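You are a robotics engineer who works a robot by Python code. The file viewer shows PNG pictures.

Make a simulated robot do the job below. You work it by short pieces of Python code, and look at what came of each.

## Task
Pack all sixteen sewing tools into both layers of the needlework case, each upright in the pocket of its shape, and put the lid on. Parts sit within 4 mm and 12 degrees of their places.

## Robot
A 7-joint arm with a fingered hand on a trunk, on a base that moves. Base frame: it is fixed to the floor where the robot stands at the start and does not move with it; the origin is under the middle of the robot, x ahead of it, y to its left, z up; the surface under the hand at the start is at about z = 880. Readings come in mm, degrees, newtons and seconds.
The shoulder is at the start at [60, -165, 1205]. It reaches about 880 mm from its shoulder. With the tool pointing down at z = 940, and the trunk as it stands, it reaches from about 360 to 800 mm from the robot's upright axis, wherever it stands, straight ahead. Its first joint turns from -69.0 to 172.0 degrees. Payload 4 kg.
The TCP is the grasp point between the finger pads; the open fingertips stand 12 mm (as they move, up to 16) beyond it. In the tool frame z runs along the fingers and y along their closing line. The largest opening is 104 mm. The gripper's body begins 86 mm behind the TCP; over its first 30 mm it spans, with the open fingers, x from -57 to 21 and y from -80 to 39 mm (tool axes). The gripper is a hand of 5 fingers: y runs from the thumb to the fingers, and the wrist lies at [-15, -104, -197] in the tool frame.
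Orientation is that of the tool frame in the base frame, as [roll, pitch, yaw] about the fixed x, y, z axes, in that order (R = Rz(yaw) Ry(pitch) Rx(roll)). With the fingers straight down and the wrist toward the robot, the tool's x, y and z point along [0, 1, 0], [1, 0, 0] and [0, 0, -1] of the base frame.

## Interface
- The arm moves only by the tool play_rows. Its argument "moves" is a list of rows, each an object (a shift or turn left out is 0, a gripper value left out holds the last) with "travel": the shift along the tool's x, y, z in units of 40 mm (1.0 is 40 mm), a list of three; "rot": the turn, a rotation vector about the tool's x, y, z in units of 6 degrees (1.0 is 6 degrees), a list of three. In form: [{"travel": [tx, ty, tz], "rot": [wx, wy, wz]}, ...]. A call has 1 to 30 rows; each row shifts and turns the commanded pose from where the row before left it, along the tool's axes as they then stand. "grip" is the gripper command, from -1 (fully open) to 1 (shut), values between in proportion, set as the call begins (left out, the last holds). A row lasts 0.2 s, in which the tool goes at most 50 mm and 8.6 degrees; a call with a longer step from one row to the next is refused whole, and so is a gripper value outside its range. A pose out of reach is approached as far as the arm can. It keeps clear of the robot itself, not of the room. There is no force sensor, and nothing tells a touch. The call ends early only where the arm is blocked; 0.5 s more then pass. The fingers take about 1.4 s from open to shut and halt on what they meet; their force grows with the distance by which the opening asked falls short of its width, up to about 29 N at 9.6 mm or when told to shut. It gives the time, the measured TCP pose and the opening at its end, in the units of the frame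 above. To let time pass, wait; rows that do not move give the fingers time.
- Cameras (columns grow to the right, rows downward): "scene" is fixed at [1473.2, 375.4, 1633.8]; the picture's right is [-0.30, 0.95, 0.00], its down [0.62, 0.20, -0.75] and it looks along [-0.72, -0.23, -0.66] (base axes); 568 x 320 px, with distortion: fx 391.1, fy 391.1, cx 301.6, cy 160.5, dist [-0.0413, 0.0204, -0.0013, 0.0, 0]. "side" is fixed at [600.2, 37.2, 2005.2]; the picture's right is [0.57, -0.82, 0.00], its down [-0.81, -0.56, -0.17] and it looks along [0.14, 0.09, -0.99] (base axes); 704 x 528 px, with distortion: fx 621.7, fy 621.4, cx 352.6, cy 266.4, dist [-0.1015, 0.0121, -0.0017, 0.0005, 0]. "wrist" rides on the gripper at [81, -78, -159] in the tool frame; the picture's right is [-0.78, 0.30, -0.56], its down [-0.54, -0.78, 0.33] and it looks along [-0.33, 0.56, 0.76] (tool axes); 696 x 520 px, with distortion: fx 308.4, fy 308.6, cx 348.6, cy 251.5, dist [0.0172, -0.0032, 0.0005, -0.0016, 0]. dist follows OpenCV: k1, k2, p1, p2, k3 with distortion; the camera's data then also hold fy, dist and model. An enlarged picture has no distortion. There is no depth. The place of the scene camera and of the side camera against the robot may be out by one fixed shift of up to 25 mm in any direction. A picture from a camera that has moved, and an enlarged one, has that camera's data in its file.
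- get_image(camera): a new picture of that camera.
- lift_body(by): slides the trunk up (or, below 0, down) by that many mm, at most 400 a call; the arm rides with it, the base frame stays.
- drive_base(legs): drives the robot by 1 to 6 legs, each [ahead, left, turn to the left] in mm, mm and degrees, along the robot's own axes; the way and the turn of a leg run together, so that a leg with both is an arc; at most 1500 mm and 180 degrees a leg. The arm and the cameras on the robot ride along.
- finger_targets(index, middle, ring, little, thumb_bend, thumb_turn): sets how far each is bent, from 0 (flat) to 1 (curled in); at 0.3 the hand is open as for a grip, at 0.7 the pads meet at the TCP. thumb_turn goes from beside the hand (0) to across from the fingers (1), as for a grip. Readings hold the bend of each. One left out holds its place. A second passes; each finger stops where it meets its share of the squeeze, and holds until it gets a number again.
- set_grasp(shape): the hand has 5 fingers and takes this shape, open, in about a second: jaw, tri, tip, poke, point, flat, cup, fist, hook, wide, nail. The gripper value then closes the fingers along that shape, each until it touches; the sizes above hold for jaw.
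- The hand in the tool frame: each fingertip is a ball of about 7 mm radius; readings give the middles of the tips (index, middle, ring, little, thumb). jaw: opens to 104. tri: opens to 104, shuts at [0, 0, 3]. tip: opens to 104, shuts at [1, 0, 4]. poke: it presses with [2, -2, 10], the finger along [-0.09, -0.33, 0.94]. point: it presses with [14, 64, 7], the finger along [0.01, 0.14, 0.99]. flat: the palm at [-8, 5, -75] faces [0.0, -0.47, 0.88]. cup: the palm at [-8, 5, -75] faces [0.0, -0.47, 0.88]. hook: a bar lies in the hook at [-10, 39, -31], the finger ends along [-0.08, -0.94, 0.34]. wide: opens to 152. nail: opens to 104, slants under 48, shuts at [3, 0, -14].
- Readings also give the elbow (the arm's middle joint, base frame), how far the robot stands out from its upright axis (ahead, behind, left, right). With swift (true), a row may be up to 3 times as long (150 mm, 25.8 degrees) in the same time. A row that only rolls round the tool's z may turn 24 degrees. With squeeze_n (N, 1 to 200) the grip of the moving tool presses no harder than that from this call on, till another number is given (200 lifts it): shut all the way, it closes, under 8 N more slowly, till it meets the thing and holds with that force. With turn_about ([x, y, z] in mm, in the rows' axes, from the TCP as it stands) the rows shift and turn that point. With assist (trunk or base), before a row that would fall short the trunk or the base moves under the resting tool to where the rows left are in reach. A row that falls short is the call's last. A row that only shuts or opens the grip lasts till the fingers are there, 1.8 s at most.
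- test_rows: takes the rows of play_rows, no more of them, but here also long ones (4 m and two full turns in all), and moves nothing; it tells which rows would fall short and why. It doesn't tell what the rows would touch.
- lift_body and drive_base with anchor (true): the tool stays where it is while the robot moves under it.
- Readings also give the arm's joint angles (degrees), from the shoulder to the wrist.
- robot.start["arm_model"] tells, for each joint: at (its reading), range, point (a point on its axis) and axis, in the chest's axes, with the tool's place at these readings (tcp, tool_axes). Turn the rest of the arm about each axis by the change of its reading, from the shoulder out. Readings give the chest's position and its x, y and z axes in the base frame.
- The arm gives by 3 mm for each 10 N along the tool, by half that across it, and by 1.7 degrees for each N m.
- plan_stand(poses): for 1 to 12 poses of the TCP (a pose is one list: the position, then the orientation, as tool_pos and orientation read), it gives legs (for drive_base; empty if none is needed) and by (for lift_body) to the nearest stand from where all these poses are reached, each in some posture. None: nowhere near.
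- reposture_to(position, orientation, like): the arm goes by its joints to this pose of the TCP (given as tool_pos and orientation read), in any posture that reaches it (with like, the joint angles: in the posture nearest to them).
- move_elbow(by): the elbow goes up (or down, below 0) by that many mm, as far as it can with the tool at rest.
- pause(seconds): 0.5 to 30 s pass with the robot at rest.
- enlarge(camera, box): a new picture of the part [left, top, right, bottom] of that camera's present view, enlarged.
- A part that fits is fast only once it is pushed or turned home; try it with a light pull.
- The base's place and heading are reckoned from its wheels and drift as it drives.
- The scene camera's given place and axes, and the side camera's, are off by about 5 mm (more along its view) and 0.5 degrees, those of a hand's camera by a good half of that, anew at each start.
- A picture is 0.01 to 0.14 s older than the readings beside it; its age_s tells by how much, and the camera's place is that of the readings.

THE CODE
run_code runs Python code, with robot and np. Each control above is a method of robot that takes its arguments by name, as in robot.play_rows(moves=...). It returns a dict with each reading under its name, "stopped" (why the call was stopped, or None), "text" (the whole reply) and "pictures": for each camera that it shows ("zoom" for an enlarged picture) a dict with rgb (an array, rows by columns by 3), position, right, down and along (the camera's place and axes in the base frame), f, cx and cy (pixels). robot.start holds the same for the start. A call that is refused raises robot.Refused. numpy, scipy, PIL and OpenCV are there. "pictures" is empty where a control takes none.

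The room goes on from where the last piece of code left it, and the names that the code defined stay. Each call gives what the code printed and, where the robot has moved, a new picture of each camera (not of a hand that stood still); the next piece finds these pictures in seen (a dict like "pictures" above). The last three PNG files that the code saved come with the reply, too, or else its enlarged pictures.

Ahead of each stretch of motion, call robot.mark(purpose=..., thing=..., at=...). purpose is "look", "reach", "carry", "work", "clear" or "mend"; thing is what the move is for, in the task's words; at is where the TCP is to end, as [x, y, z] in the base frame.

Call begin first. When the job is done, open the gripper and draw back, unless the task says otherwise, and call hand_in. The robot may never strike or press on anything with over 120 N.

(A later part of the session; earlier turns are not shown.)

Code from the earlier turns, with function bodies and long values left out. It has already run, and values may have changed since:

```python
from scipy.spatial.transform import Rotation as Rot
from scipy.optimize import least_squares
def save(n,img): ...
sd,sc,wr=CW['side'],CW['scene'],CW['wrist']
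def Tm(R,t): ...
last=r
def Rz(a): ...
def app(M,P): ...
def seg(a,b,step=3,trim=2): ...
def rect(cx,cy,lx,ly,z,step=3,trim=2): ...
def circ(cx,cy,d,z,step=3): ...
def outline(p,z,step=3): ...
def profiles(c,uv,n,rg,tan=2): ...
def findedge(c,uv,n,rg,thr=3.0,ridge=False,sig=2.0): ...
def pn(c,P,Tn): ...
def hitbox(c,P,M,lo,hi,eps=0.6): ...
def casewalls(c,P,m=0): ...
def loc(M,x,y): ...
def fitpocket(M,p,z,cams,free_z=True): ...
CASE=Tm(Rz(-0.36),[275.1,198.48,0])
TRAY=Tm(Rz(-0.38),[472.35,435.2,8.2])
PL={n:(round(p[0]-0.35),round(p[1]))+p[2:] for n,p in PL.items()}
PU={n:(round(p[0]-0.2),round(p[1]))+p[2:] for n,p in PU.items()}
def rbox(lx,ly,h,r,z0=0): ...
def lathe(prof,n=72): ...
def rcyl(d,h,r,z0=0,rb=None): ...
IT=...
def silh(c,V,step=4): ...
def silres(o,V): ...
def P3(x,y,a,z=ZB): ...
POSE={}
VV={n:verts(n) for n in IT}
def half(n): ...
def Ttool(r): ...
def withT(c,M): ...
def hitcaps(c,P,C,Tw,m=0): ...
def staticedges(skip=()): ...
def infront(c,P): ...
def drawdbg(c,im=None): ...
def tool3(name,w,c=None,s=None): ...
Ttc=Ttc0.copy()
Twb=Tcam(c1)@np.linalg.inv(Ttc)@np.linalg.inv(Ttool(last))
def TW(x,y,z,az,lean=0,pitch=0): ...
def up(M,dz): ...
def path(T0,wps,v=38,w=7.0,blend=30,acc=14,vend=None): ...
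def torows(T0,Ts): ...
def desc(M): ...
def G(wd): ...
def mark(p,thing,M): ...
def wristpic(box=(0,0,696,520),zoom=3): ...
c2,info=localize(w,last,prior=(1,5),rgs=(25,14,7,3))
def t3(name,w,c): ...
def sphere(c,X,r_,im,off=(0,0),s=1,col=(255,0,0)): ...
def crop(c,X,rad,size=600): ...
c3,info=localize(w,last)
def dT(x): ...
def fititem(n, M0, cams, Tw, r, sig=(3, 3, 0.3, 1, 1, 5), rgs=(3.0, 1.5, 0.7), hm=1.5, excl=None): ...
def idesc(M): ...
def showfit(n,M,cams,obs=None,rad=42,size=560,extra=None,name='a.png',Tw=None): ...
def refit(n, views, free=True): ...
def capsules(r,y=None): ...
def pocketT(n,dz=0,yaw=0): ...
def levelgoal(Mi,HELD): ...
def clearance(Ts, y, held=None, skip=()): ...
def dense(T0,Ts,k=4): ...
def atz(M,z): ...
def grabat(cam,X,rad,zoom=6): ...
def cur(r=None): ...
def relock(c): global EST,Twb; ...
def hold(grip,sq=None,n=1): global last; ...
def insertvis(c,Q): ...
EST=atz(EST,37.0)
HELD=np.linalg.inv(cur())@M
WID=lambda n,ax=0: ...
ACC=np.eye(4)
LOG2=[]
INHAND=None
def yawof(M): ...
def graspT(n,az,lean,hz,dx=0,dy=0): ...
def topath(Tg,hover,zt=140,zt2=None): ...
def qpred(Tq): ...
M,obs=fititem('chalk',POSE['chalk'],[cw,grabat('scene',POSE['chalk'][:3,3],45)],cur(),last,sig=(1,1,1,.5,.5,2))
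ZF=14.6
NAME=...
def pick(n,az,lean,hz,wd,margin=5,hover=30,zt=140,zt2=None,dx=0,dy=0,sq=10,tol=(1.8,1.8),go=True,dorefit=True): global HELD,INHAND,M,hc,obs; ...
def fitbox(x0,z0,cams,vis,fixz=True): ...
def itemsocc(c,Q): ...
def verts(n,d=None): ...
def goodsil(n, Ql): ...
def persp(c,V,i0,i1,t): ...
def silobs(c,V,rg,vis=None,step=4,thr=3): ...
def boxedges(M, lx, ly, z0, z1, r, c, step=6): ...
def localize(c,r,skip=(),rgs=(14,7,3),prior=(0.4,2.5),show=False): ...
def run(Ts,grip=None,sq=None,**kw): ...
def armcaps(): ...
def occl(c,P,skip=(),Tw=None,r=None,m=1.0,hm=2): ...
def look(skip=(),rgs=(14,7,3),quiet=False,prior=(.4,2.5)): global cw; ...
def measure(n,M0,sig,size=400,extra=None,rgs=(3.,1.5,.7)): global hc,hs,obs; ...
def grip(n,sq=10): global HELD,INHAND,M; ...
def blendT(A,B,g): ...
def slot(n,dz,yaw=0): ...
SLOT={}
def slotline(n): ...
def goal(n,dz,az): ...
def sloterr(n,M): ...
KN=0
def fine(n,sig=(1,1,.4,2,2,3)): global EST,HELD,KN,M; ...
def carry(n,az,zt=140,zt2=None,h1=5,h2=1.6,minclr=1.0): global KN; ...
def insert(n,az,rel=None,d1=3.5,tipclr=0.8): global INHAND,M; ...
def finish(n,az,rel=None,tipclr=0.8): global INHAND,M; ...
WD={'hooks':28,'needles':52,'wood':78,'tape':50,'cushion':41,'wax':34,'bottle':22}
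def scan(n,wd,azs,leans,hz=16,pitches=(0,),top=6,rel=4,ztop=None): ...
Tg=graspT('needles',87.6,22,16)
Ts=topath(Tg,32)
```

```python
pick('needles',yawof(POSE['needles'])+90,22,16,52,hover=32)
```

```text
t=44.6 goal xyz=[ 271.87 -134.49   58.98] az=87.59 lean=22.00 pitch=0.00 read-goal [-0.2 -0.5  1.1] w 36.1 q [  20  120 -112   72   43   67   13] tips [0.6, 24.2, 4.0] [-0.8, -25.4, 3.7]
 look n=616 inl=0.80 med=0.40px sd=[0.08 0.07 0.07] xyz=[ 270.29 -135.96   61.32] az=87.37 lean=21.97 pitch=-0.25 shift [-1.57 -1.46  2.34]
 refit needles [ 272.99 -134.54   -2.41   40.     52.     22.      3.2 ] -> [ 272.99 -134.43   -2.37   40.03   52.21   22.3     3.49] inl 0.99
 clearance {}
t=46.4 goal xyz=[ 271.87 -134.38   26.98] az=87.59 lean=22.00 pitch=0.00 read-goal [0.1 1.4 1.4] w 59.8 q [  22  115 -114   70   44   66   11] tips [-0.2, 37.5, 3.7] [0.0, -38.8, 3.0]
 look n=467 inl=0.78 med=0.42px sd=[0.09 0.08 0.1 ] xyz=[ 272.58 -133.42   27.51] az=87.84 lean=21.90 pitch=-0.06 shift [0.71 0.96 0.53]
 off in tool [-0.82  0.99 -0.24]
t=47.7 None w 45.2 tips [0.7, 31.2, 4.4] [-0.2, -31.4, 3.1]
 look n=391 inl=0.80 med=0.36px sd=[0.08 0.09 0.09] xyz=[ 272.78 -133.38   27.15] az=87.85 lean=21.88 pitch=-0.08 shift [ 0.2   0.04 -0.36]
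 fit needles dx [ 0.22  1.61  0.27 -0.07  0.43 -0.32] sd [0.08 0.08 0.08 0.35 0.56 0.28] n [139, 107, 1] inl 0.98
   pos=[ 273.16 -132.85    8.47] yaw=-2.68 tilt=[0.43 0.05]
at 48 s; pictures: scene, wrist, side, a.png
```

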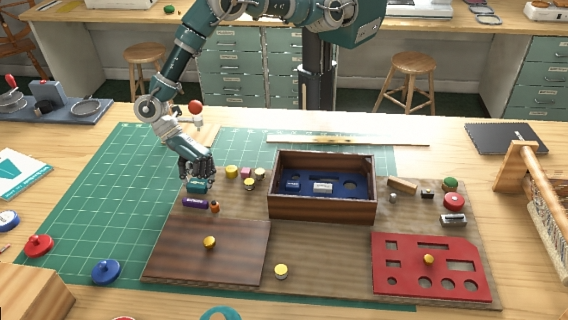

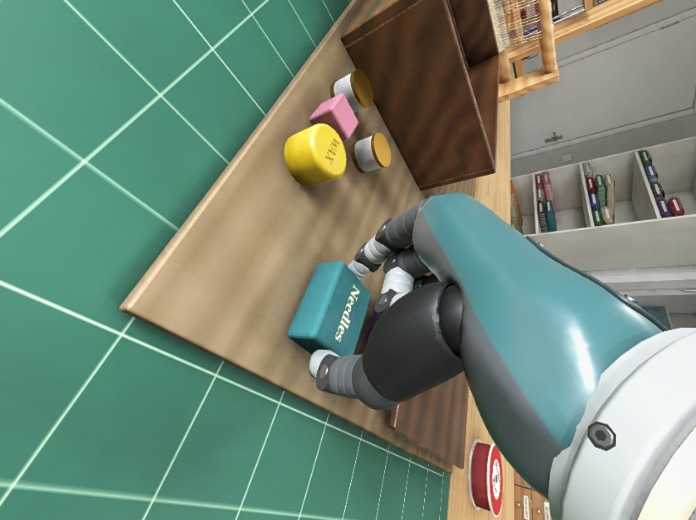

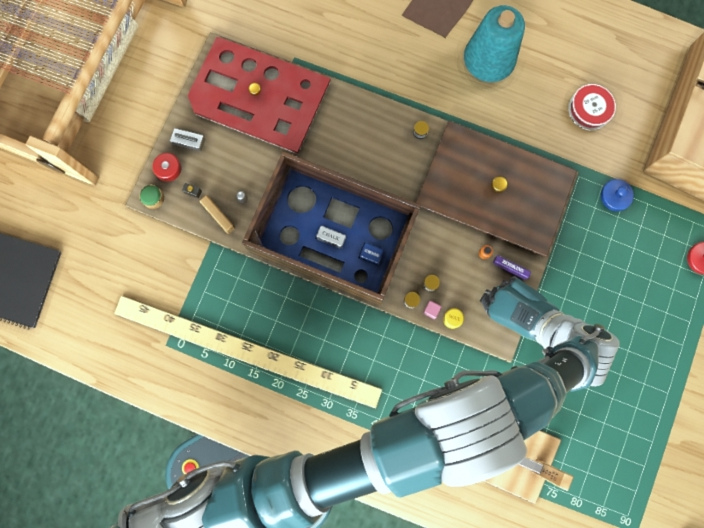

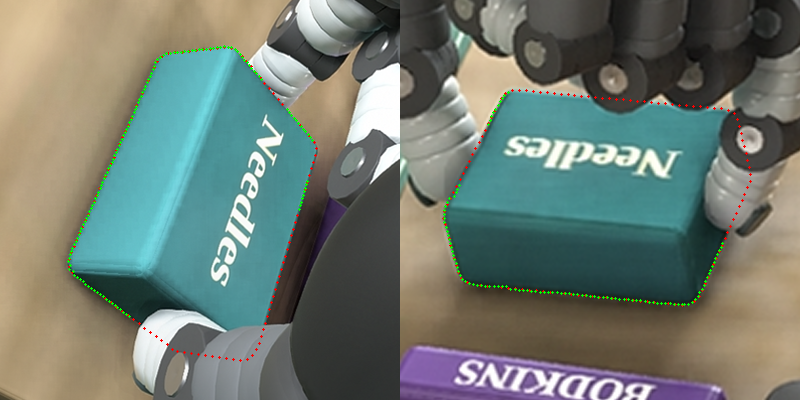

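```python
def place(n,az,rel=None,lim=1.15,**kw):
    w_,dz,tl=carry(n,az,**kw)
    if w_<lim and tl<2.5: return insert(n,az,rel)
    print('not centred yet')
place('needles',90)
```

```text
carry 19 {'wall': 14.9, 'chalk': 18.9} release {'wall': 7.4} (array([ -1, 122, -54, 103,  39,  21,  28]), np.float64(0.2))
t=52.5 goal xyz=[314.6  197.66  48.98] az=90.18 lean=22.31 pitch=-0.01 read-goal [-0.5  0.4 -1.5] w 44.8 q [ -6 124 -54 104  49  23  20] tips [0.3, 29.7, 4.3] [1.0, -31.2, 2.6]
 look n=643 inl=0.86 med=0.39px sd=[0.06 0.04 0.05] xyz=[317.44 198.81  47.75] az=90.12 lean=22.20 pitch=0.18 shift [ 2.84  1.15 -1.23]
 fit needles dx [-0.24 -0.09  0.01  0.43 -0.6  -0.55] sd [0.11 0.12 0.12 0.48 0.68 0.39] n [136, 25, 0] inl 0.99
   pos=[317.82 199.47  29.09] yaw=-0.97 tilt=[-0.5  -0.61]
  => needles off=[2.71 1.26] dz=3.79 yaw=-0.61 tilt=[-0.5 -0.6] worst=2.99
t=53.6 goal xyz=[314.88 197.77  45.57] az=90.73 lean=21.70 pitch=-0.43 read-goal [ 0.8  0.4 -0.5] w 45.2 q [ -7 124 -53 103  49  24  20] tips [0.3, 29.7, 4.3] [1.0, -31.2, 2.6]
 look n=641 inl=0.87 med=0.38px sd=[0.06 0.04 0.05] xyz=[314.9  196.57  45.74] az=90.70 lean=21.60 pitch=-0.62 shift [ 0.02 -1.2   0.17]
 fit needles dx [ 0.02  0.   -0.05  0.05 -0.1  -0.  ] sd [0.11 0.12 0.12 0.47 0.66 0.38] n [136, 25, 0] inl 0.99
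   pos=[315.13 196.98  27.02] yaw=-0.40 tilt=[0.01 0.14]
  => needles off=[ 0.04 -1.25] dz=1.72 yaw=-0.04 tilt=[0.  0.1] worst=1.26
not centred yet
at 54 s; pictures: scene, wrist, side, a.png
```

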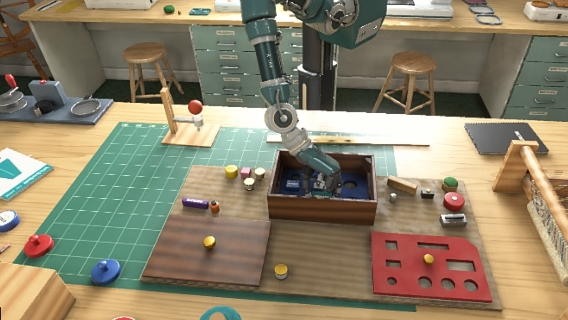

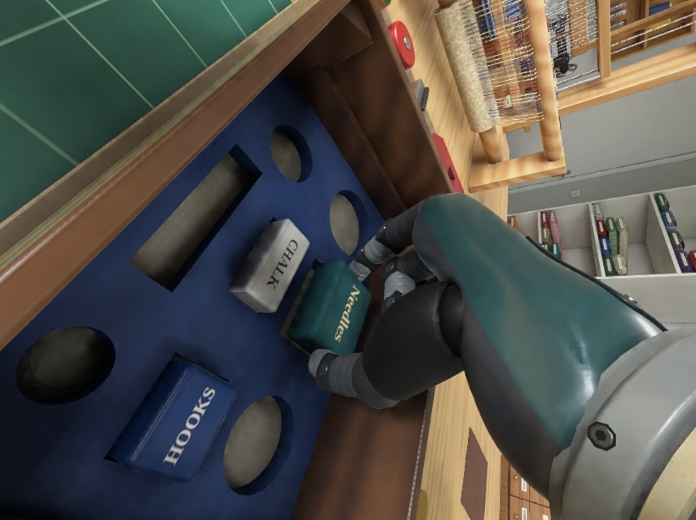

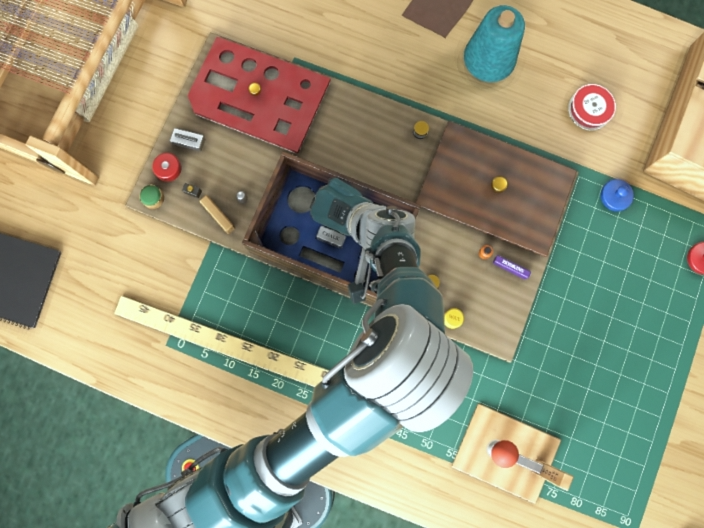

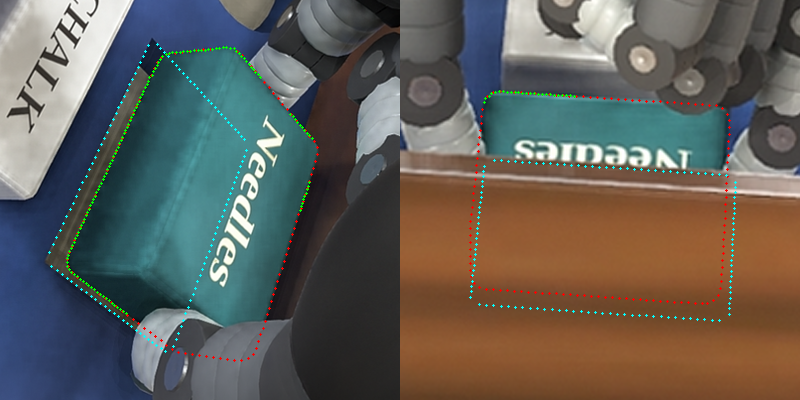

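```python
def nudge(n,az,h=1.0):
    Tq=goal(n,h,az);run([Tq,Tq]);return fine(n)
w_,dz,tl=nudge('needles',90)
if w_<0.9: insert('needles',90)
```

```text
t=54.3 goal xyz=[314.87 197.77  45.02] az=90.74 lean=21.60 pitch=-0.48 read-goal [ 0.4 -1.   0.4] w 45.5 q [ -7 124 -53 103  49  23  20] tips [1.6, 30.4, 3.8] [-0.2, -31.1, 2.8]
 look n=641 inl=0.88 med=0.38px sd=[0.06 0.04 0.05] xyz=[314.82 197.33  45.56] az=90.68 lean=21.62 pitch=-0.63 shift [-0.05 -0.44  0.54]
 fit needles dx [ 0.01  0.13  0.13 -1.12  0.14  1.08] sd [0.11 0.11 0.12 0.45 0.62 0.38] n [139, 26, 0] inl 0.99
   pos=[315.03 197.58  26.97] yaw=0.66 tilt=[0.12 1.28]
  => needles off=[-0.07 -0.65] dz=1.67 yaw=1.02 tilt=[0.1 1.3] worst=1.01
at 54 s; pictures: scene, wrist, side, a.png
```

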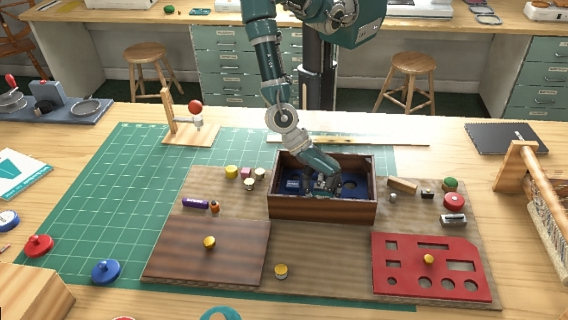

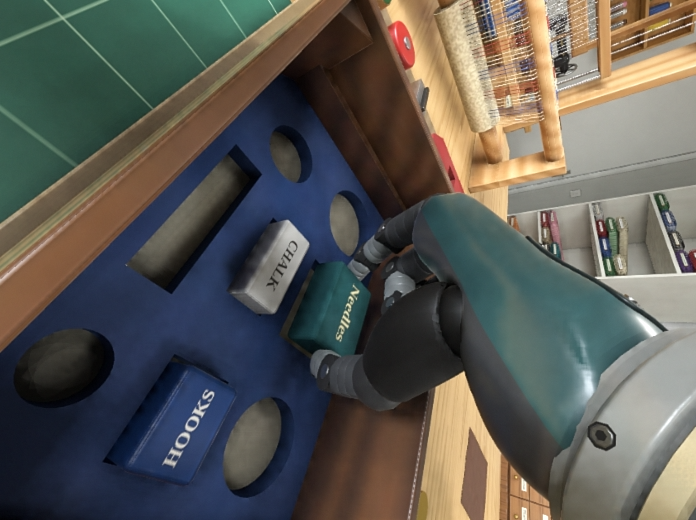

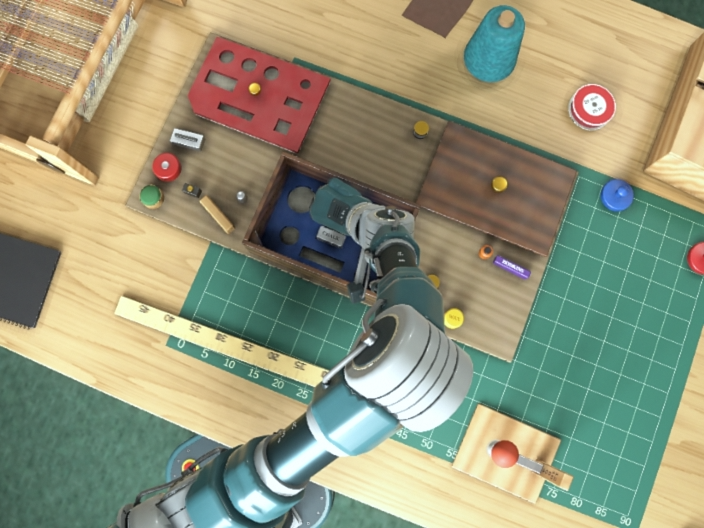

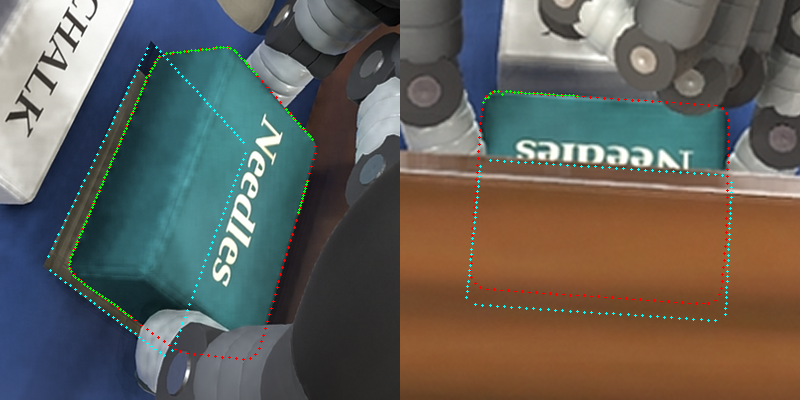

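```python
insert('needles',90)
```

```text
t=55.3 goal xyz=[314.84 197.57  40.38] az=89.65 lean=21.76 pitch=0.64 read-goal [ 0.3 -0.8  0.9] w 45.5 q [ -5 123 -54 104  50  22  19] tips [1.6, 30.4, 3.8] [-0.2, -31.1, 2.8]
 look n=609 inl=0.86 med=0.42px sd=[0.06 0.04 0.05] xyz=[315.41 196.83  39.9 ] az=89.68 lean=21.91 pitch=0.38 shift [ 0.58 -0.74 -0.48]
 fit needles dx [-0.16 -0.13 -0.01  0.24 -0.2  -0.25] sd [0.45 0.37 0.22 1.4  1.01 0.97] n [52, 24, 0] inl 0.99
   pos=[315.62 197.33  21.3 ] yaw=-0.58 tilt=[-0.36  0.02]
  => needles off=[ 0.52 -0.89] dz=-4.00 yaw=-0.22 tilt=[-0.4  0. ] worst=0.97
 depth 6.9
t=56.1 goal xyz=[315.01 197.72  37.01] az=89.90 lean=21.56 pitch=0.40 read-goal [ 1.3 -1.1 -0.1] w 45.5 q [ -5 122 -54 103  50  22  19] tips [1.6, 30.4, 3.8] [-0.2, -31.1, 2.8]
t=57.7 None w 60.1 tips [0.9, 36.9, 4.0] [-0.2, -37.4, 3.5]
 look n=581 inl=0.86 med=0.39px sd=[0.06 0.04 0.05] xyz=[315.4  198.18  36.62] az=89.69 lean=21.89 pitch=0.38 shift [ 0.39  0.46 -0.39]
 fit needles dx [ 0.64  0.31 -0.38  0.03 -0.22  0.28] sd [0.26 0.17 0.16 0.72 0.72 0.6 ] n [73, 53, 0] inl 0.97
   pos=[315.79 198.54  14.22] yaw=-0.08 tilt=[-0.22 -0.03]
  => needles off=[0.69 0.31] dz=-11.08 yaw=0.28 tilt=[-0.2 -0. ] worst=0.82
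at 58 s; pictures: scene, wrist, side, a.png
```

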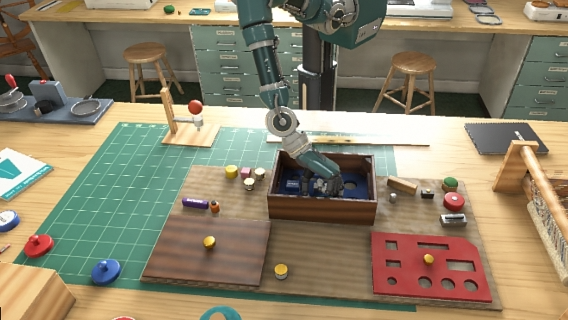

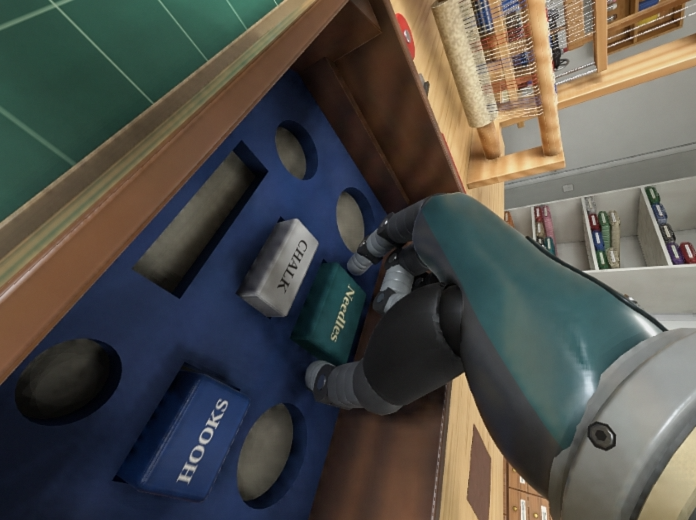

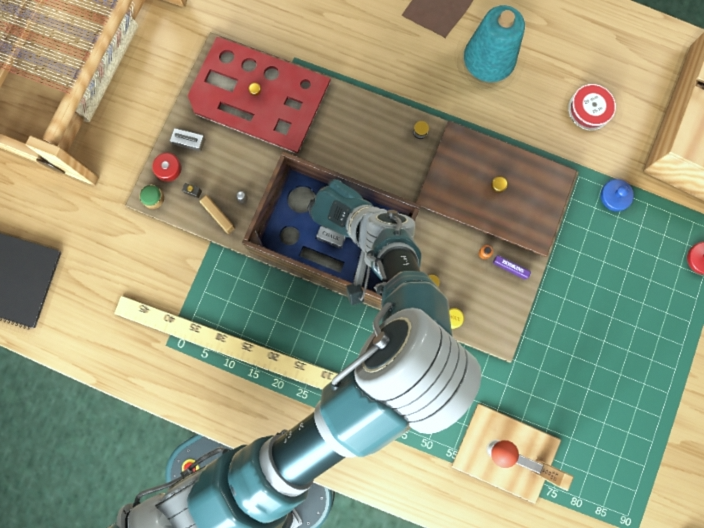

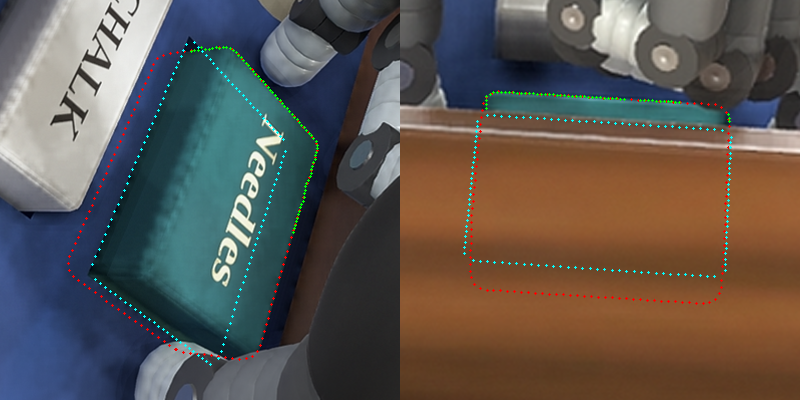

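```python
ZF=14.3
ims=[]
for cam in ('scene','side'):
    X=app(cur(),[[0,0,-50]])[0];c=grabat(cam,X,85);d=crop(c,X,85,600);im=d['rgb'].copy()
    for a,b,r_ in capsules(last)[:8]+capsules(last)[11:]:
        for p in (a,b): sphere(d,app(cur(),[p])[0],r_,im,col=(255,255,0))
    ims.append(im)
save('a.png',np.hstack(ims))
scan('bottle',22,range(100,141,5),[-28,-24,-20,-16],pitches=(-5,0,5),top=8,rel=3)
scan('bottle',22,range(-80,-39,5),[20,25,30],pitches=(-5,0,5),top=4,rel=3)
```

```text
(6.4, 115, -24, -5, {'wall': 6.4, 'hooks': 6.9, 'chalk': 9.9}) [-49 132 -44  79  23  77  48] 0.0
(5.7, 115, -28, -5, {'chalk': 5.7, 'hooks': 6.0, 'wall': 6.9}) [-52 131 -41  75  23  81  51] 0.0
(5.5, 115, -20, -5, {'wall': 5.5, 'hooks': 7.6, 'chalk': 13.7}) [-45 132 -46  82  25  73  45] 0.2
(5.3, 110, -28, -5, {'wall': 5.3, 'hooks': 7.7, 'chalk': 7.7}) [-51 131 -43  76  25  80  54] 0.0
(5.1, 110, -24, -5, {'wall': 5.1, 'hooks': 8.7, 'chalk': 10.6}) [-47 131 -45  79  26  76  51] 0.0
(4.9, 110, -20, -5, {'wall': 4.9, 'hooks': 9.4, 'chalk': 13.6}) [-44 132 -47  83  27  72  47] 0.2
(4.5, 120, -28, -5, {'wall': 4.5, 'chalk': 4.5, 'hooks': 4.5}) [-53 132 -40  75  20  81  49] 0.0
(4.5, 120, -24, 0, {'hooks': 4.5, 'wall': 4.9, 'chalk': 11.1}) [-50 129 -42  76  22  81  46] 0.0
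(3.5, -70, 30, 5, {'hooks': 3.5, 'wall': 4.9}) [ -38  102    8  100   84 -107  127] 0.0
(3.3, -75, 30, 5, {'wall': 3.3, 'hooks': 5.7}) [ -39  103    9   97   88 -108  129] 0.3
(3.0, -70, 30, 0, {'wall': 3.0, 'hooks': 3.5}) [ -30   97    6   99   83 -110  125] 0.0
(2.6, -70, 25, 0, {'wall': 2.6, 'hooks': 4.8}) [  24   92  -44  103   76 -113  127] 0.3
at 58 s; pictures: a.png
```

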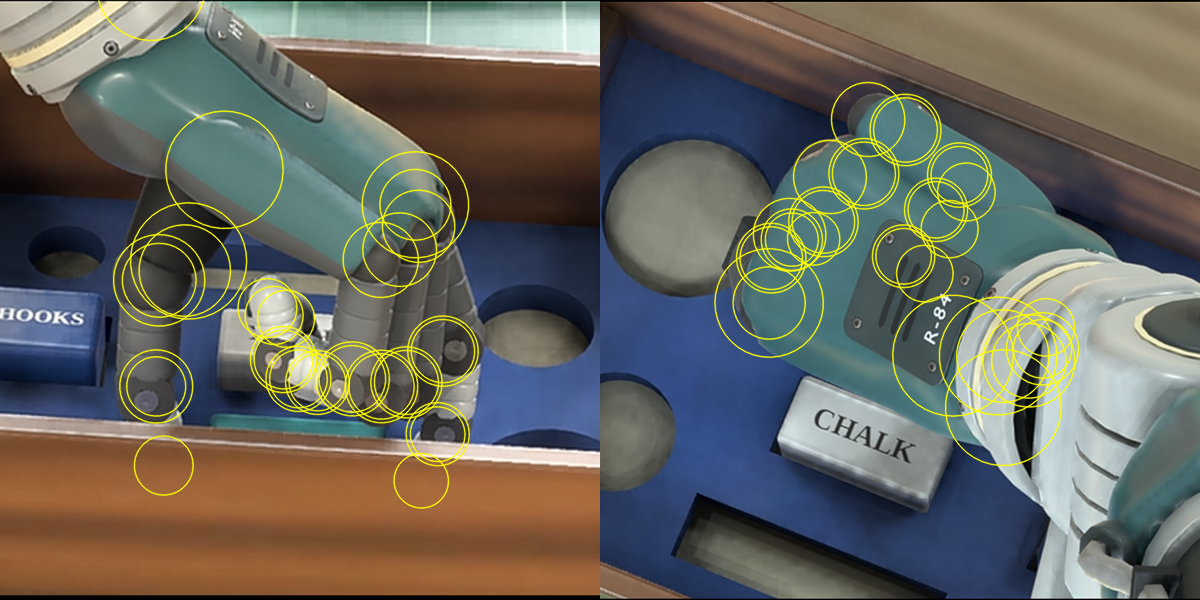

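```python
def graspT(n,az,lean,hz,dx=0,dy=0):
    pt=0
    if hasattr(lean,'__len__'): lean,pt=lean
    p=POSE[n][:3,3];return TW(p[0],p[1],p[2]+hz,az,lean,pt)@Tm(np.eye(3),[dx,dy,-3.])
def pickscan(n,wd,azs,lean,hz,margin=5):
    for az in azs:
        Tg=graspT(n,az,lean,hz);print(az,clearance([up(Tg,z) for z in (0,6,12,20,30,50)],wd/2+7+margin,None,(n,)),*qpred(Tg))
pickscan('bottle',22,[0,10,20,30],(-22,-3),16)
Tg=graspT('bottle',12,(-22,-3),16);Ts=topath(Tg,36);print(clearance(dense(cur(),Ts),37.5))
tr=robot.test_rows(moves=torows(cur(),Ts+[Tg]))['text'];print(tr[:200])
if tr.startswith('every row'): pick('bottle',12,(-22,-3),16,22,hover=36,dorefit=True)
```

```text
0 {'lid': 1.6, 'bodkins': 11.9} [ -7 115 -90  76  72  45  95] 0.2
10 {'lid': 1.8, 'bodkins': 8.2} [-12 112 -88  68  68  54  94] 0.1
20 {'lid': 2.6, 'bodkins': 4.3} [-16 108 -86  61  63  62  93] 0.1
30 {'bodkins': 0.5, 'lid': 4.0} [-20 105 -83  52  58  70  92] 0.1
{'needles': 3.2, 'wall': 7.2}
every row is in reach
fingertips at the last pose, as now bent (base frame): [[941.0, -49.0, 904.0], [917.0, -89.0, 950.0], [921.0, -107.0, 952.0], [927.0, -120.0, 955.0], [873.0, -79.0, 909.0]]
t=62.5 goal xyz=[345.32 -70.02  62.98] az=13.12 lean=-22.03 pitch=-2.78 read-goal [ 1.8 -1.7  0.2] w 60.1 q [-11 116 -90  69  65  58  96] tips [0.9, 36.9, 4.0] [-0.2, -37.4, 3.5]
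 look n=493 inl=0.91 med=0.33px sd=[0.13 0.08 0.1 ] xyz=[343.34 -70.69  64.34] az=13.06 lean=-22.25 pitch=-2.44 shift [-1.98 -0.66  1.37]
 refit bottle [344.94 -68.96   0.    22.    22.     1.8 ] -> [344.83 -68.87   0.    21.73  21.67   1.17] inl 0.93
 clearance {'lid': 2.0, 'bodkins': 7.5}
t=64.3 goal xyz=[345.21 -69.94  26.98] az=13.12 lean=-22.03 pitch=-2.78 read-goal [ 1.3  2.1 -0.5] w 33.1 q [-11 111 -88  67  64  55  95] tips [0.2, 22.9, 4.6] [0.0, -24.7, 3.3]
 look n=248 inl=0.81 med=0.37px sd=[0.18 0.11 0.17] xyz=[345.72 -67.75  27.7 ] az=13.20 lean=-21.98 pitch=-2.74 shift [0.51 2.18 0.72]
 off in tool [2.15 0.96 0.05]
t=64.7 goal xyz=[345.21 -69.94  26.98] az=13.12 lean=-22.03 pitch=-2.78 read-goal [-1.   1.8  0.4] w 33.1 q [-11 111 -88  67  65  55  95] tips [0.2, 22.9, 4.6] [0.0, -24.7, 3.3]
 look n=260 inl=0.88 med=0.41px sd=[0.16 0.11 0.15] xyz=[345.04 -69.08  26.29] az=13.17 lean=-21.96 pitch=-2.74 shift [-0.17  0.86 -0.69]
t=66.3 None w 18.7 tips [0.8, 14.9, 4.6] [-0.2, -16.2, 3.7]
 look n=241 inl=0.84 med=0.34px sd=[0.14 0.1  0.14] xyz=[345.09 -69.63  26.17] az=13.16 lean=-21.97 pitch=-2.72 shift [ 0.05 -0.55 -0.12]
 fit bottle dx [ 0.3  -0.02  0.32 -0.88  0.27  0.  ] sd [0.26 0.09 0.57 0.64 1.38 0.01] n [44, 24, 36] inl 0.84
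   pos=[345.05 -69.12   8.52] yaw=-0.00 tilt=[0.27 0.88]
at 66 s; pictures: scene, wrist, side, a.png
```

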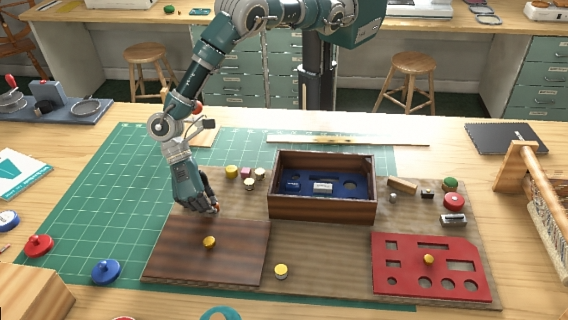

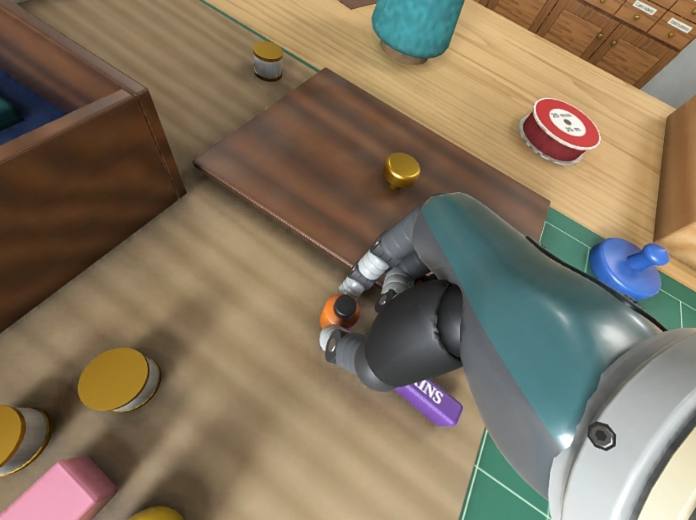

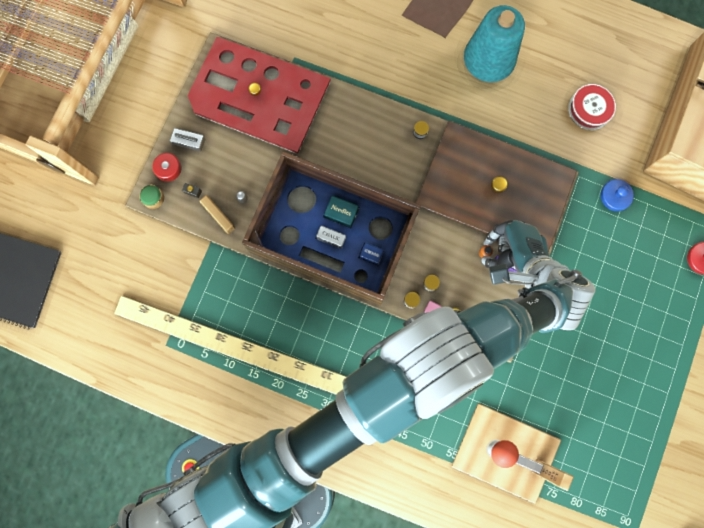

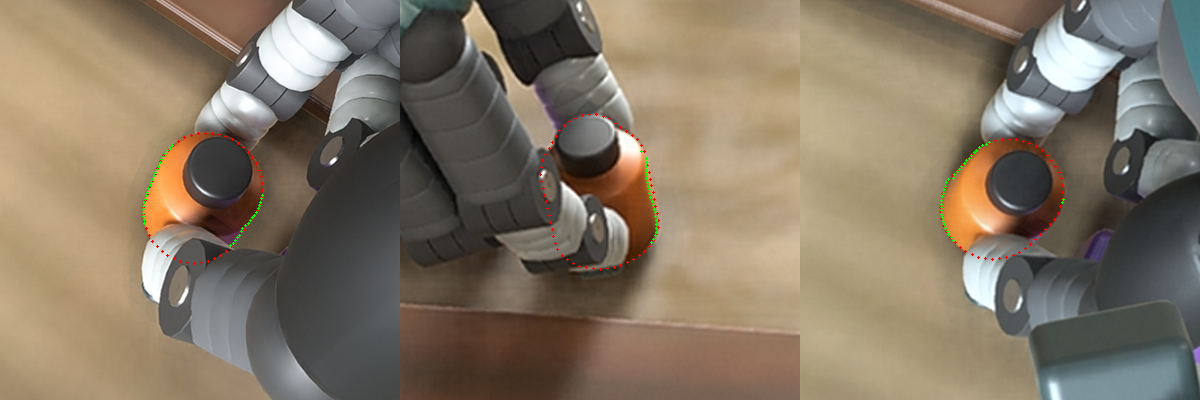

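```python
PARTS={}
def fitpart(n,M,x0,mk0,zmin,cams):
    x=np.array(x0,float);mk=lambda x:app(M,mk0(x))
    for rg in (6,3,2.5):
        obs=[silobs(c,mk(x),rg,lambda c,Q,uv,nn:app(np.linalg.inv(M),Q)[:,2]>zmin,step=2) for c in cams]
        res=least_squares(lambda x:np.concatenate([silres(o,mk(x)) for o in obs]+[(x-x0)*.3]),x,loss='cauchy',f_scale=.5);x=res.x
    print(n,x.round(2),np.mean(np.abs(res.fun)<1).round(2));PARTS[n]=(mk0(x),zmin)
fitpart('bottle',P3(344.83,-68.87,0),[12.6,29.7,23.5],lambda x:rcyl(x[0],x[1]-x[2],.6,x[2]),20,[sd,sc,wr])
fitpart('tape',POSE['tape'],[13.5,24.2],lambda x:rcyl(x[0],x[1]-21.5,.8,21.5,.1),20,[sd,sc,c2])
fitpart('black',POSE['black'],[10,25],lambda x:rcyl(x[0],x[1]-18.8,1.2,18.8,.1),18,[sd,sc,c2,c3])
for n in('spA','spB','spC'): PARTS[n]=(rcyl(27,1.8,.2,20.6),22)
_good=goodsil
def goodsil(n,Ql):
    if n=='bottle': return Ql[:,2]<22.3
    return _good(n,Ql)
def fititem(n,M0,cams,Tw,r,sig=(3,3,.3,1,1,5),rgs=(3.,1.5,.7),hm=1.5,excl=None):
    piv=Tm(np.eye(3),[0,0,15.]);ip=np.linalg.inv(piv)
    mk=lambda x:M0@piv@dT(x)@ip;x=np.zeros(6);Vs=[VV[n]]+([PARTS[n][0]] if n in PARTS else [])
    def vis(k_):
        def g(c,Q,uv,nn):
            h=occl(c,Q,(n,),Tw,r,hm=hm);Ql=app(np.linalg.inv(mk(x)),Q)
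            return ~(h|(~goodsil(n,Ql) if k_==0 else Ql[:,2]<PARTS[n][1]))
        return g
    for rg in rgs:
        O=[]
        for ci,c in enumerate(cams):
            mmpx=np.linalg.norm(M0[:3,3]-c['position'])/c['f']
            for k_,V in enumerate(Vs):
                O.append((ci,V,silobs(c,app(mk(x),V),max(2,rg/mmpx),vis(k_),step=max(2,0.8/mmpx)),mmpx/(0.12+0.3*mmpx)))
        f=lambda x:np.concatenate([silres(o,app(mk(x),V))*w_ for ci,V,o,w_ in O])
        pr=lambda x:x/np.array(sig)*3
        def ff(x):
            e=f(x);k_=max(1.,rg);return np.r_[np.sign(e)*k_*np.sqrt(np.log1p((e/k_)**2)),pr(x)]
        res=least_squares(ff,x);x=res.x
    e=f(x);cov=np.linalg.inv(res.jac.T@res.jac)*9
    obs=[(c,np.vstack([o[1] for ci,V,o,w_ in O if ci==i])) for i,c in enumerate(cams)]
    print(' fit',n,'dx',x.round(2),'sd',np.sqrt(np.diag(cov)).round(2),'n',[len(o[1]) for o in obs],'inl %.2f'%(np.abs(e)<1.5).mean())
    return mk(x),obs
M=measure('bottle',POSE['bottle'],(2,2,.8,3,3,5));HELD=np.linalg.inv(cur())@M;POSE['bottle']=M
Tp=goal('bottle',5,116);print(desc(Tp));Ts=path(cur(),[atz(cur(),140),atz(Tp,140),Tp],v=34,blend=[35,22],acc=12,vend=7)
print(clearance(dense(cur(),Ts),15.5,app(HELD,VV['bottle'][::3]),('bottle',)))
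print(robot.test_rows(moves=torows(cur(),Ts+[goal('bottle',-9,116)]))['text'][:300])
```

```text
bottle [12.79 30.35 24.08] 0.99
tape [12.63 25.06] 0.72
black [ 9.72 24.16] 0.71
 fit bottle dx [ 0.21 -0.08 -0.15  0.44  0.6   0.  ] sd [0.11 0.06 0.16 0.34 0.56 0.01] n [130, 75, 112] inl 0.91
   pos=[345.1  -69.09   8.37] yaw=-0.01 tilt=[0.87 0.44]
xyz=[221.34 122.69  48.1 ] az=116.00 lean=-22.20 pitch=-1.77
{'bodkins': 5.6, 'lid': 7.4, 'wall': 7.8, 'hooks': 14.5}
every row is in reach
fingertips at the last pose, as now bent (base frame): [[741.0, 110.0, 911.0], [776.0, 114.0, 961.0], [792.0, 123.0, 961.0], [803.0, 131.0, 963.0], [761.0, 86.0, 913.0]]
at 66 s; pictures: scene, wrist, side, a.png
```

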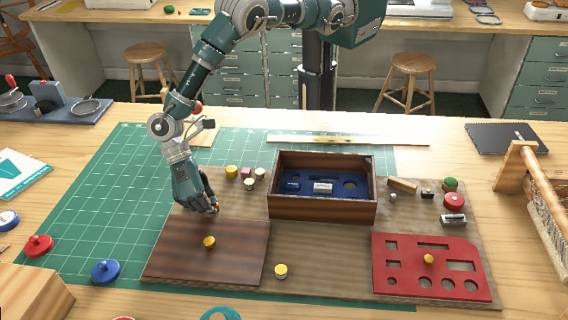

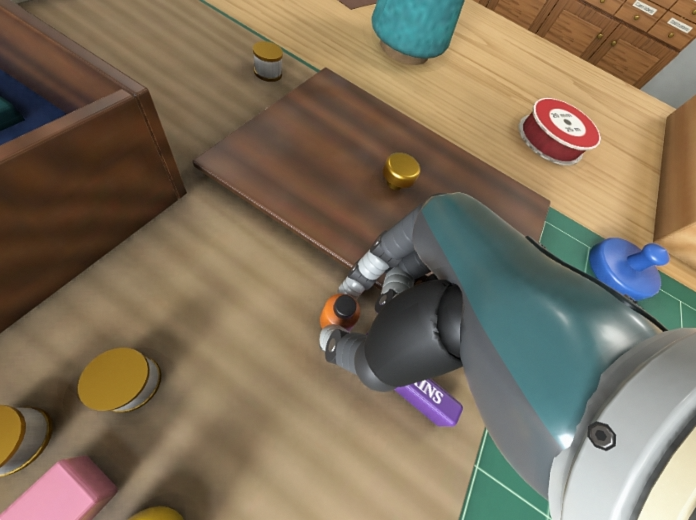

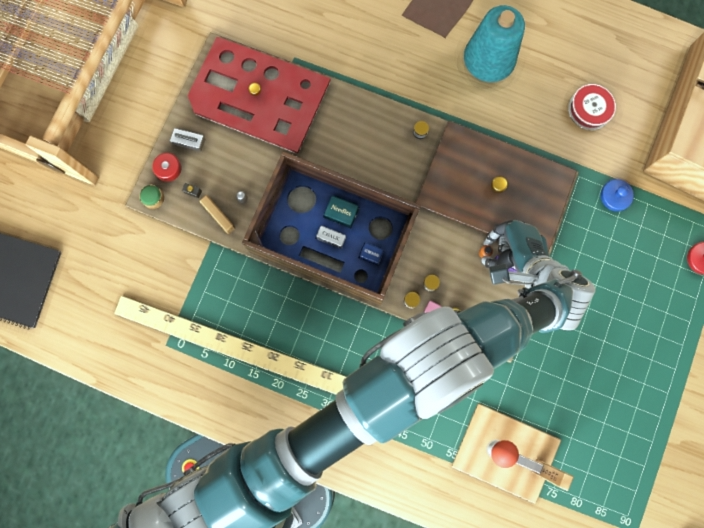

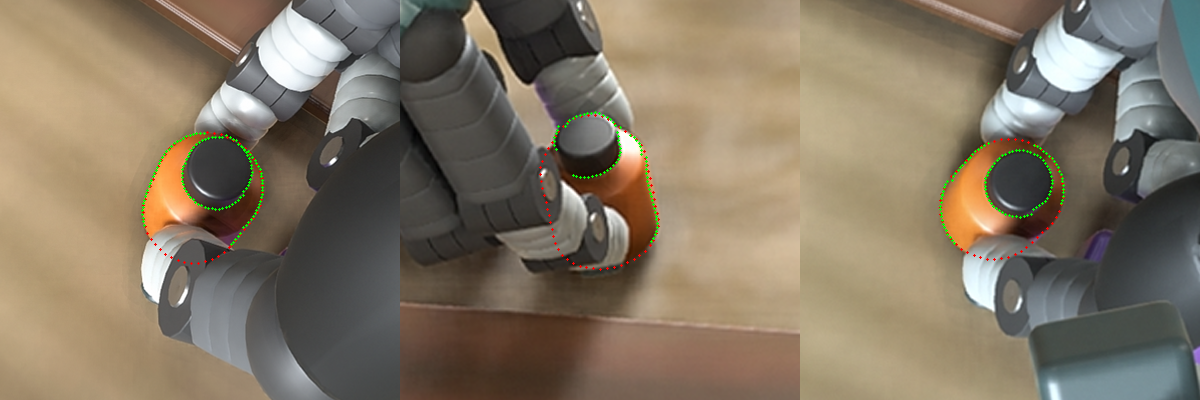

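```python
def handeye(L,usecmd=True):
    B=[l[0] if usecmd else l[1] for l in L];C=[l[2] for l in L]
    A0=C[-1]@np.linalg.inv(Ttc)@np.linalg.inv(B[-1])
    def f(p):
        A=A0@np.linalg.inv(np.eye(4))@np.eye(4);A=Tm(np.eye(3),[275,200,30])@dT(p[:6])@Tm(np.eye(3),[-275,-200,-30])@A0;X=dT(p[6:])@Ttc;o=[]
        for b,c in zip(B,C):
            D=np.linalg.inv(A@b)@c@np.linalg.inv(X);o.append(np.r_[D[:3,3],np.degrees(Rot.from_matrix(D[:3,:3]).as_rotvec())*4])
        return np.array(o).ravel()
    r=least_squares(f,np.zeros(12),loss='soft_l1');e=r.fun.reshape(-1,6);cov=np.linalg.inv(r.jac.T@r.jac)
    print('X',r.x[6:].round(2),'sd',np.sqrt(np.diag(cov))[6:].round(2),'rms',np.sqrt((e**2).mean(0)).round(2))
    return Tm(np.eye(3),[275,200,30])@dT(r.x[:6])@Tm(np.eye(3),[-275,-200,-30])@A0,r.x[6:],e
A_,x_,e_=handeye(LOG2);print(e_[:,:3].round(1).tolist());handeye(LOG2,False)
save('a.png',np.zeros((8,8,3),np.uint8))
```

```text
X [ 0.76 -0.8   1.67 -0.26  0.2  -0.27] sd [0.43 0.33 0.9  0.08 0.08 0.11] rms [0.59 0.75 0.52 0.55 0.69 0.74]
[[-0.8, 0.6, -0.2], [-0.2, 0.1, 0.3], [-0.1, 0.0, 0.3], [-0.2, -0.8, -0.9], [-0.3, -0.1, -0.8], [0.0, -0.8, -1.0], [0.5, 0.0, 0.5], [0.2, -0.7, -0.0], [-0.5, -0.7, 0.6], [0.8, -1.5, -0.2], [0.0, -0.4, -0.5], [-0.0, -0.3, -0.1], [0.2, 1.1, 0.3], [0.1, -0.1, 0.2], [0.0, 0.1, -0.3], [-0.2, -0.4, 0.7], [-0.2, 0.5, 0.8], [-2.0, 0.0, -0.6], [0.4, 1.3, -0.5], [0.9, 1.3, 0.5], [0.4, 1.3, 0.4]]
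X [ 0.58 -1.04  0.58 -0.21  0.21 -0.26] sd [0.42 0.34 0.87 0.07 0.07 0.11] rms [0.63 0.55 0.45 0.35 0.18 0.53]
at 66 s; pictures: a.png
```

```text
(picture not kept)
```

```python
def recal(apply=True):
    global Ttc,HELD,EST,AW,Twb
    L=LOG2[-70:];AW,x,e=handeye(L)
    if apply:
        Ttc=dT(x)@Ttc;HELD=dT(x)@HELD;EST=EST@np.linalg.inv(dT(x));Twb=EST@np.linalg.inv(Ttool(last))
recal()
def glob():
    global EST
    G_=AW@ACC;d=G_[:3,3]-EST[:3,3]
    if np.linalg.norm(d)<3: EST=G_
    else: print(' global model differs',d)
def fine(n,sig=(1,1,.4,2,2,3)):
    global HELD,EST,KN,M
    pred=cur();look();M=measure(n,cur()@HELD,sig,extra=slotline(n));HELD=np.linalg.inv(cur())@M;POSE[n]=M
    KN+=1;EST=blendT(pred,cur(),[.75,.5,.45][min(KN-1,2)]);return sloterr(n,M)
_carry=carry
def carry(n,az,**kw):
    glob();return _carry(n,az,**kw)
_top=topath
def topath(*a,**kw):
    glob();return _top(*a,**kw)
def place(n,az,rel=None,lim=0.95,**kw):
    w_,dz,tl=carry(n,az,**kw)
    if w_>lim+.15 or tl>2.5: w_,dz,tl=nudge(n,az,1.2)
    if w_<lim+.15 and tl<2.5: return insert(n,az,rel)
    print('not centred yet')
place('bottle',116,rel=28)
```

```text
X [ 0.76 -0.8   1.67 -0.26  0.2  -0.27] sd [0.43 0.33 0.9  0.08 0.08 0.11] rms [0.59 0.75 0.52 0.55 0.69 0.74]
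 carry 25 {'bodkins': 5.2, 'wall': 8.8, 'lid': 11.6, 'hooks': 14.2} release {'wall': 6.2, 'hooks': 7.3, 'chalk': 13.9} (array([-28, 121, -41,  80,   3,  75,  62]), np.float64(0.0))
t=71.8 goal xyz=[222.17 124.04  49.33] az=116.00 lean=-21.99 pitch=-2.11 read-goal [ 2.7 -2.4 -0.3] w 16.9 q [-35 126 -44  80  13  75  55] tips [0.8, 14.9, 4.6] [1.5, -15.9, 2.5]
 look n=485 inl=0.74 med=0.43px sd=[0.11 0.07 0.09] xyz=[223.   125.54  49.22] az=115.99 lean=-22.03 pitch=-2.18 shift [ 0.82  1.5  -0.11]
 fit bottle dx [-0.09  0.89  0.17  0.64  0.65  0.  ] sd [0.16 0.08 0.24 0.49 0.62 0.01] n [128, 25, 0] inl 0.96
   pos=[220.47 123.8   30.36] yaw=102.96 tilt=[0.48 0.85]
  => bottle off=[-0.16  0.98] dz=5.06 yaw=0.00 tilt=[0.5 0.9] worst=0.99
t=72.4 goal xyz=[222.99 124.28  45.81] az=116.00 lean=-21.22 pitch=-1.62 read-goal [0.1 1.9 1.4] w 16.9 q [-35 125 -44  80  13  75  54] tips [0.8, 14.9, 4.6] [1.5, -15.9, 2.5]
 look n=474 inl=0.76 med=0.40px sd=[0.1  0.07 0.09] xyz=[223.14 123.82  46.54] az=115.94 lean=-21.44 pitch=-1.85 shift [ 0.16 -0.46  0.73]
 fit bottle dx [-0.05 -0.    0.23  0.34 -0.59  0.  ] sd [0.17 0.08 0.25 0.51 0.65 0.01] n [130, 24, 0] inl 0.94
   pos=[220.64 122.35  27.87] yaw=102.93 tilt=[ 0.56 -0.21]
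  => bottle off=[ 0.02 -0.47] dz=2.57 yaw=0.00 tilt=[ 0.6 -0.2] worst=0.47
t=73.4 goal xyz=[222.94 124.36  40.48] az=116.00 lean=-21.03 pitch=-2.28 read-goal [-1.2 -0.9 -0.4] w 16.9 q [-35 125 -43  81  12  74  54] tips [0.8, 14.9, 4.6] [1.5, -15.9, 2.5]
 look n=445 inl=0.74 med=0.44px sd=[0.11 0.07 0.09] xyz=[222.98 124.05  40.71] az=115.92 lean=-21.08 pitch=-2.01 shift [ 0.04 -0.3   0.22]
 fit bottle dx [-0.43 -0.01  0.65 -0.74  0.82 -0.  ] sd [0.43 0.09 0.85 0.55 1.02 0.01] n [121, 0, 0] inl 0.93
   pos=[220.95 122.01  22.67] yaw=102.92 tilt=[-0.73  0.42]
  => bottle off=[ 0.33 -0.81] dz=-2.63 yaw=0.00 tilt=[-0.7  0.4] worst=0.88
 depth 5.9
t=74.0 goal xyz=[222.89 124.74  37.42] az=116.00 lean=-21.56 pitch=-1.31 read-goal [-1.  -0.7  0.4] w 16.8 q [-37 125 -43  80  14  75  53] tips [0.8, 14.9, 4.6] [1.5, -15.9, 2.5]
t=75.4 None w 29.9 tips [0.5, 19.9, 4.0] [1.3, -24.0, 3.9]
 look n=437 inl=0.73 med=0.49px sd=[0.11 0.07 0.09] xyz=[223.32 124.23  37.74] az=115.90 lean=-21.40 pitch=-1.31 shift [ 0.44 -0.5   0.32]
 fit bottle dx [ 0.09  0.16  0.63 -0.13 -0.19 -0.  ] sd [0.22 0.12 0.52 0.74 0.87 0.01] n [122, 14, 0] inl 0.88
   pos=[220.47 122.93  14.93] yaw=102.99 tilt=[-0.08 -0.21]
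  => bottle off=[-0.16  0.1 ] dz=-10.37 yaw=0.00 tilt=[-0.1 -0.2] worst=0.19
at 75 s; pictures: scene, wrist, side, a.png
```

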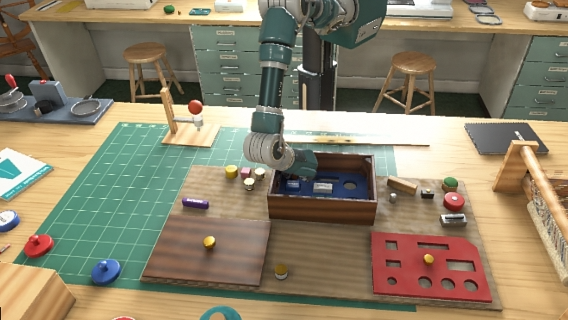

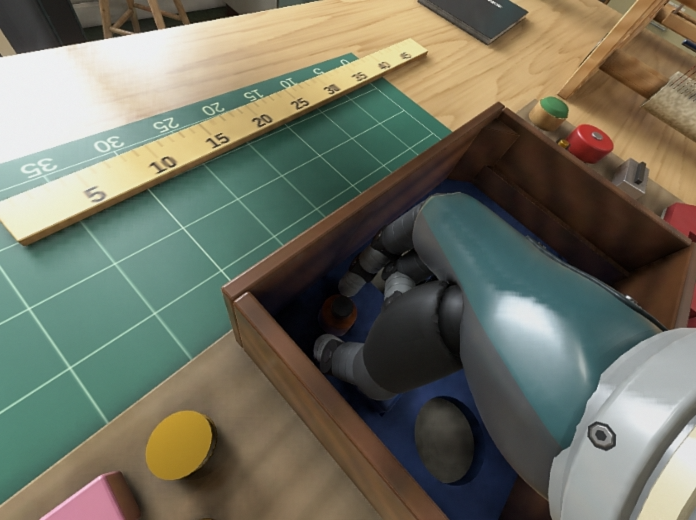

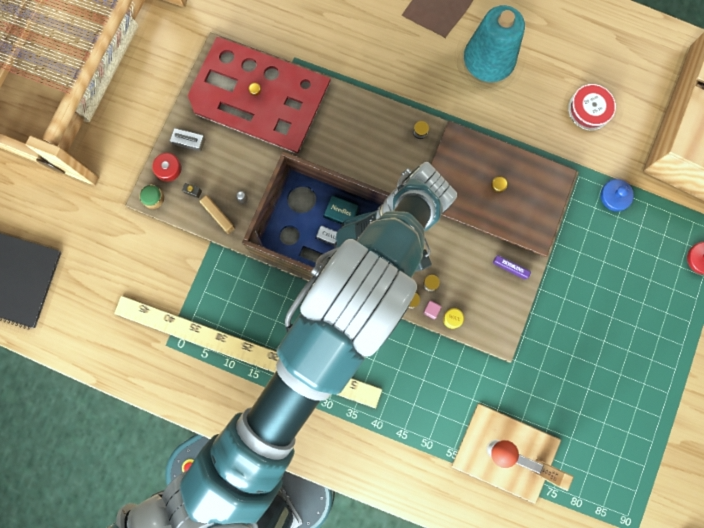

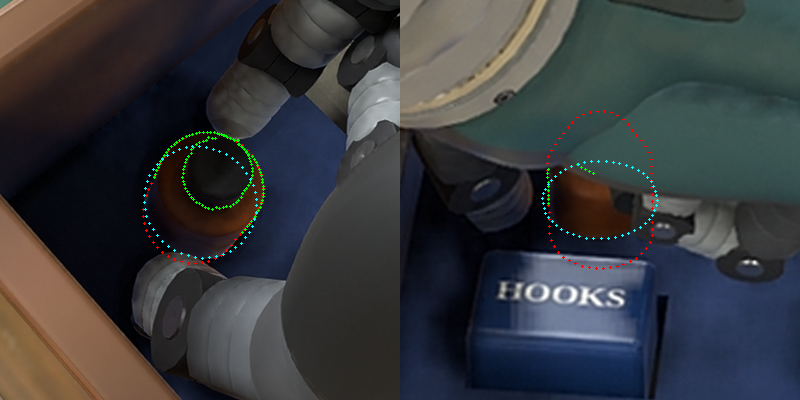

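```python
scan('wood',78,[90],[0,-5,-10,-15],hz=20,top=4,rel=3)
y0=yawof(POSE['wood'])+90
for az,hz,dx in [(y0,20,0),(y0-2,20.5,0),(y0-3,20.5,-1),(y0-2,21,-1)]:
    Tg=graspT('wood',az,-6,hz,dx,-0.8);print(round(az,1),hz,dx,clearance([up(Tg,z) for z in (0,6,12,20)],39+7+2,None,('wood',)),*qpred(Tg))
Ts=topath(Tg,40);print(clearance(dense(cur(),Ts),22))
print(robot.test_rows(moves=torows(cur(),Ts+[Tg]))['text'][:100]);save('a.png',np.zeros((8,8,3),np.uint8))
```

```text
(7.7, 90, 0, 0, {'bottle': 7.7, 'wall': 10.0}) [-12 127 -54 106  33  36  47] 0.0
(7.7, 90, -5, 0, {'bottle': 7.7, 'wall': 15.2}) [-17 127 -51 102  32  42  52] 0.0
(7.7, 90, -10, 0, {'bottle': 7.7, 'wall': 19.3}) [-22 127 -49  98  31  48  57] 0.0
(7.7, 90, -15, 0, {'bottle': 7.7, 'chalk': 19.0, 'wall': 19.9}) [-27 127 -46  94  30  54  61] 0.0
63.5 20 0 {'black': -1.6, 'block': 13.6} [-36 127  -9 109  51   2  71] 0.1
61.5 20.5 0 {'black': -0.8, 'block': 13.6} [-35 125  -8 109  52  -1  71] 0.1
60.5 20.5 -1 {'black': 0.2, 'block': 13.6} [-35 125  -8 110  52  -2  71] 0.2
61.5 21 -1 {'black': -0.3, 'block': 13.6} [-35 126  -9 109  52  -1  71] 0.1
{'bottle': 2.4, 'wall': 5.9, 'hooks': 7.4, 'chalk': 17.1}
every row is in reach
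fingertips at the last pose, as now bent (base frame): [[711.0, 398.0, 908.0],
at 75 s; pictures: scene, wrist, side, a.png
```

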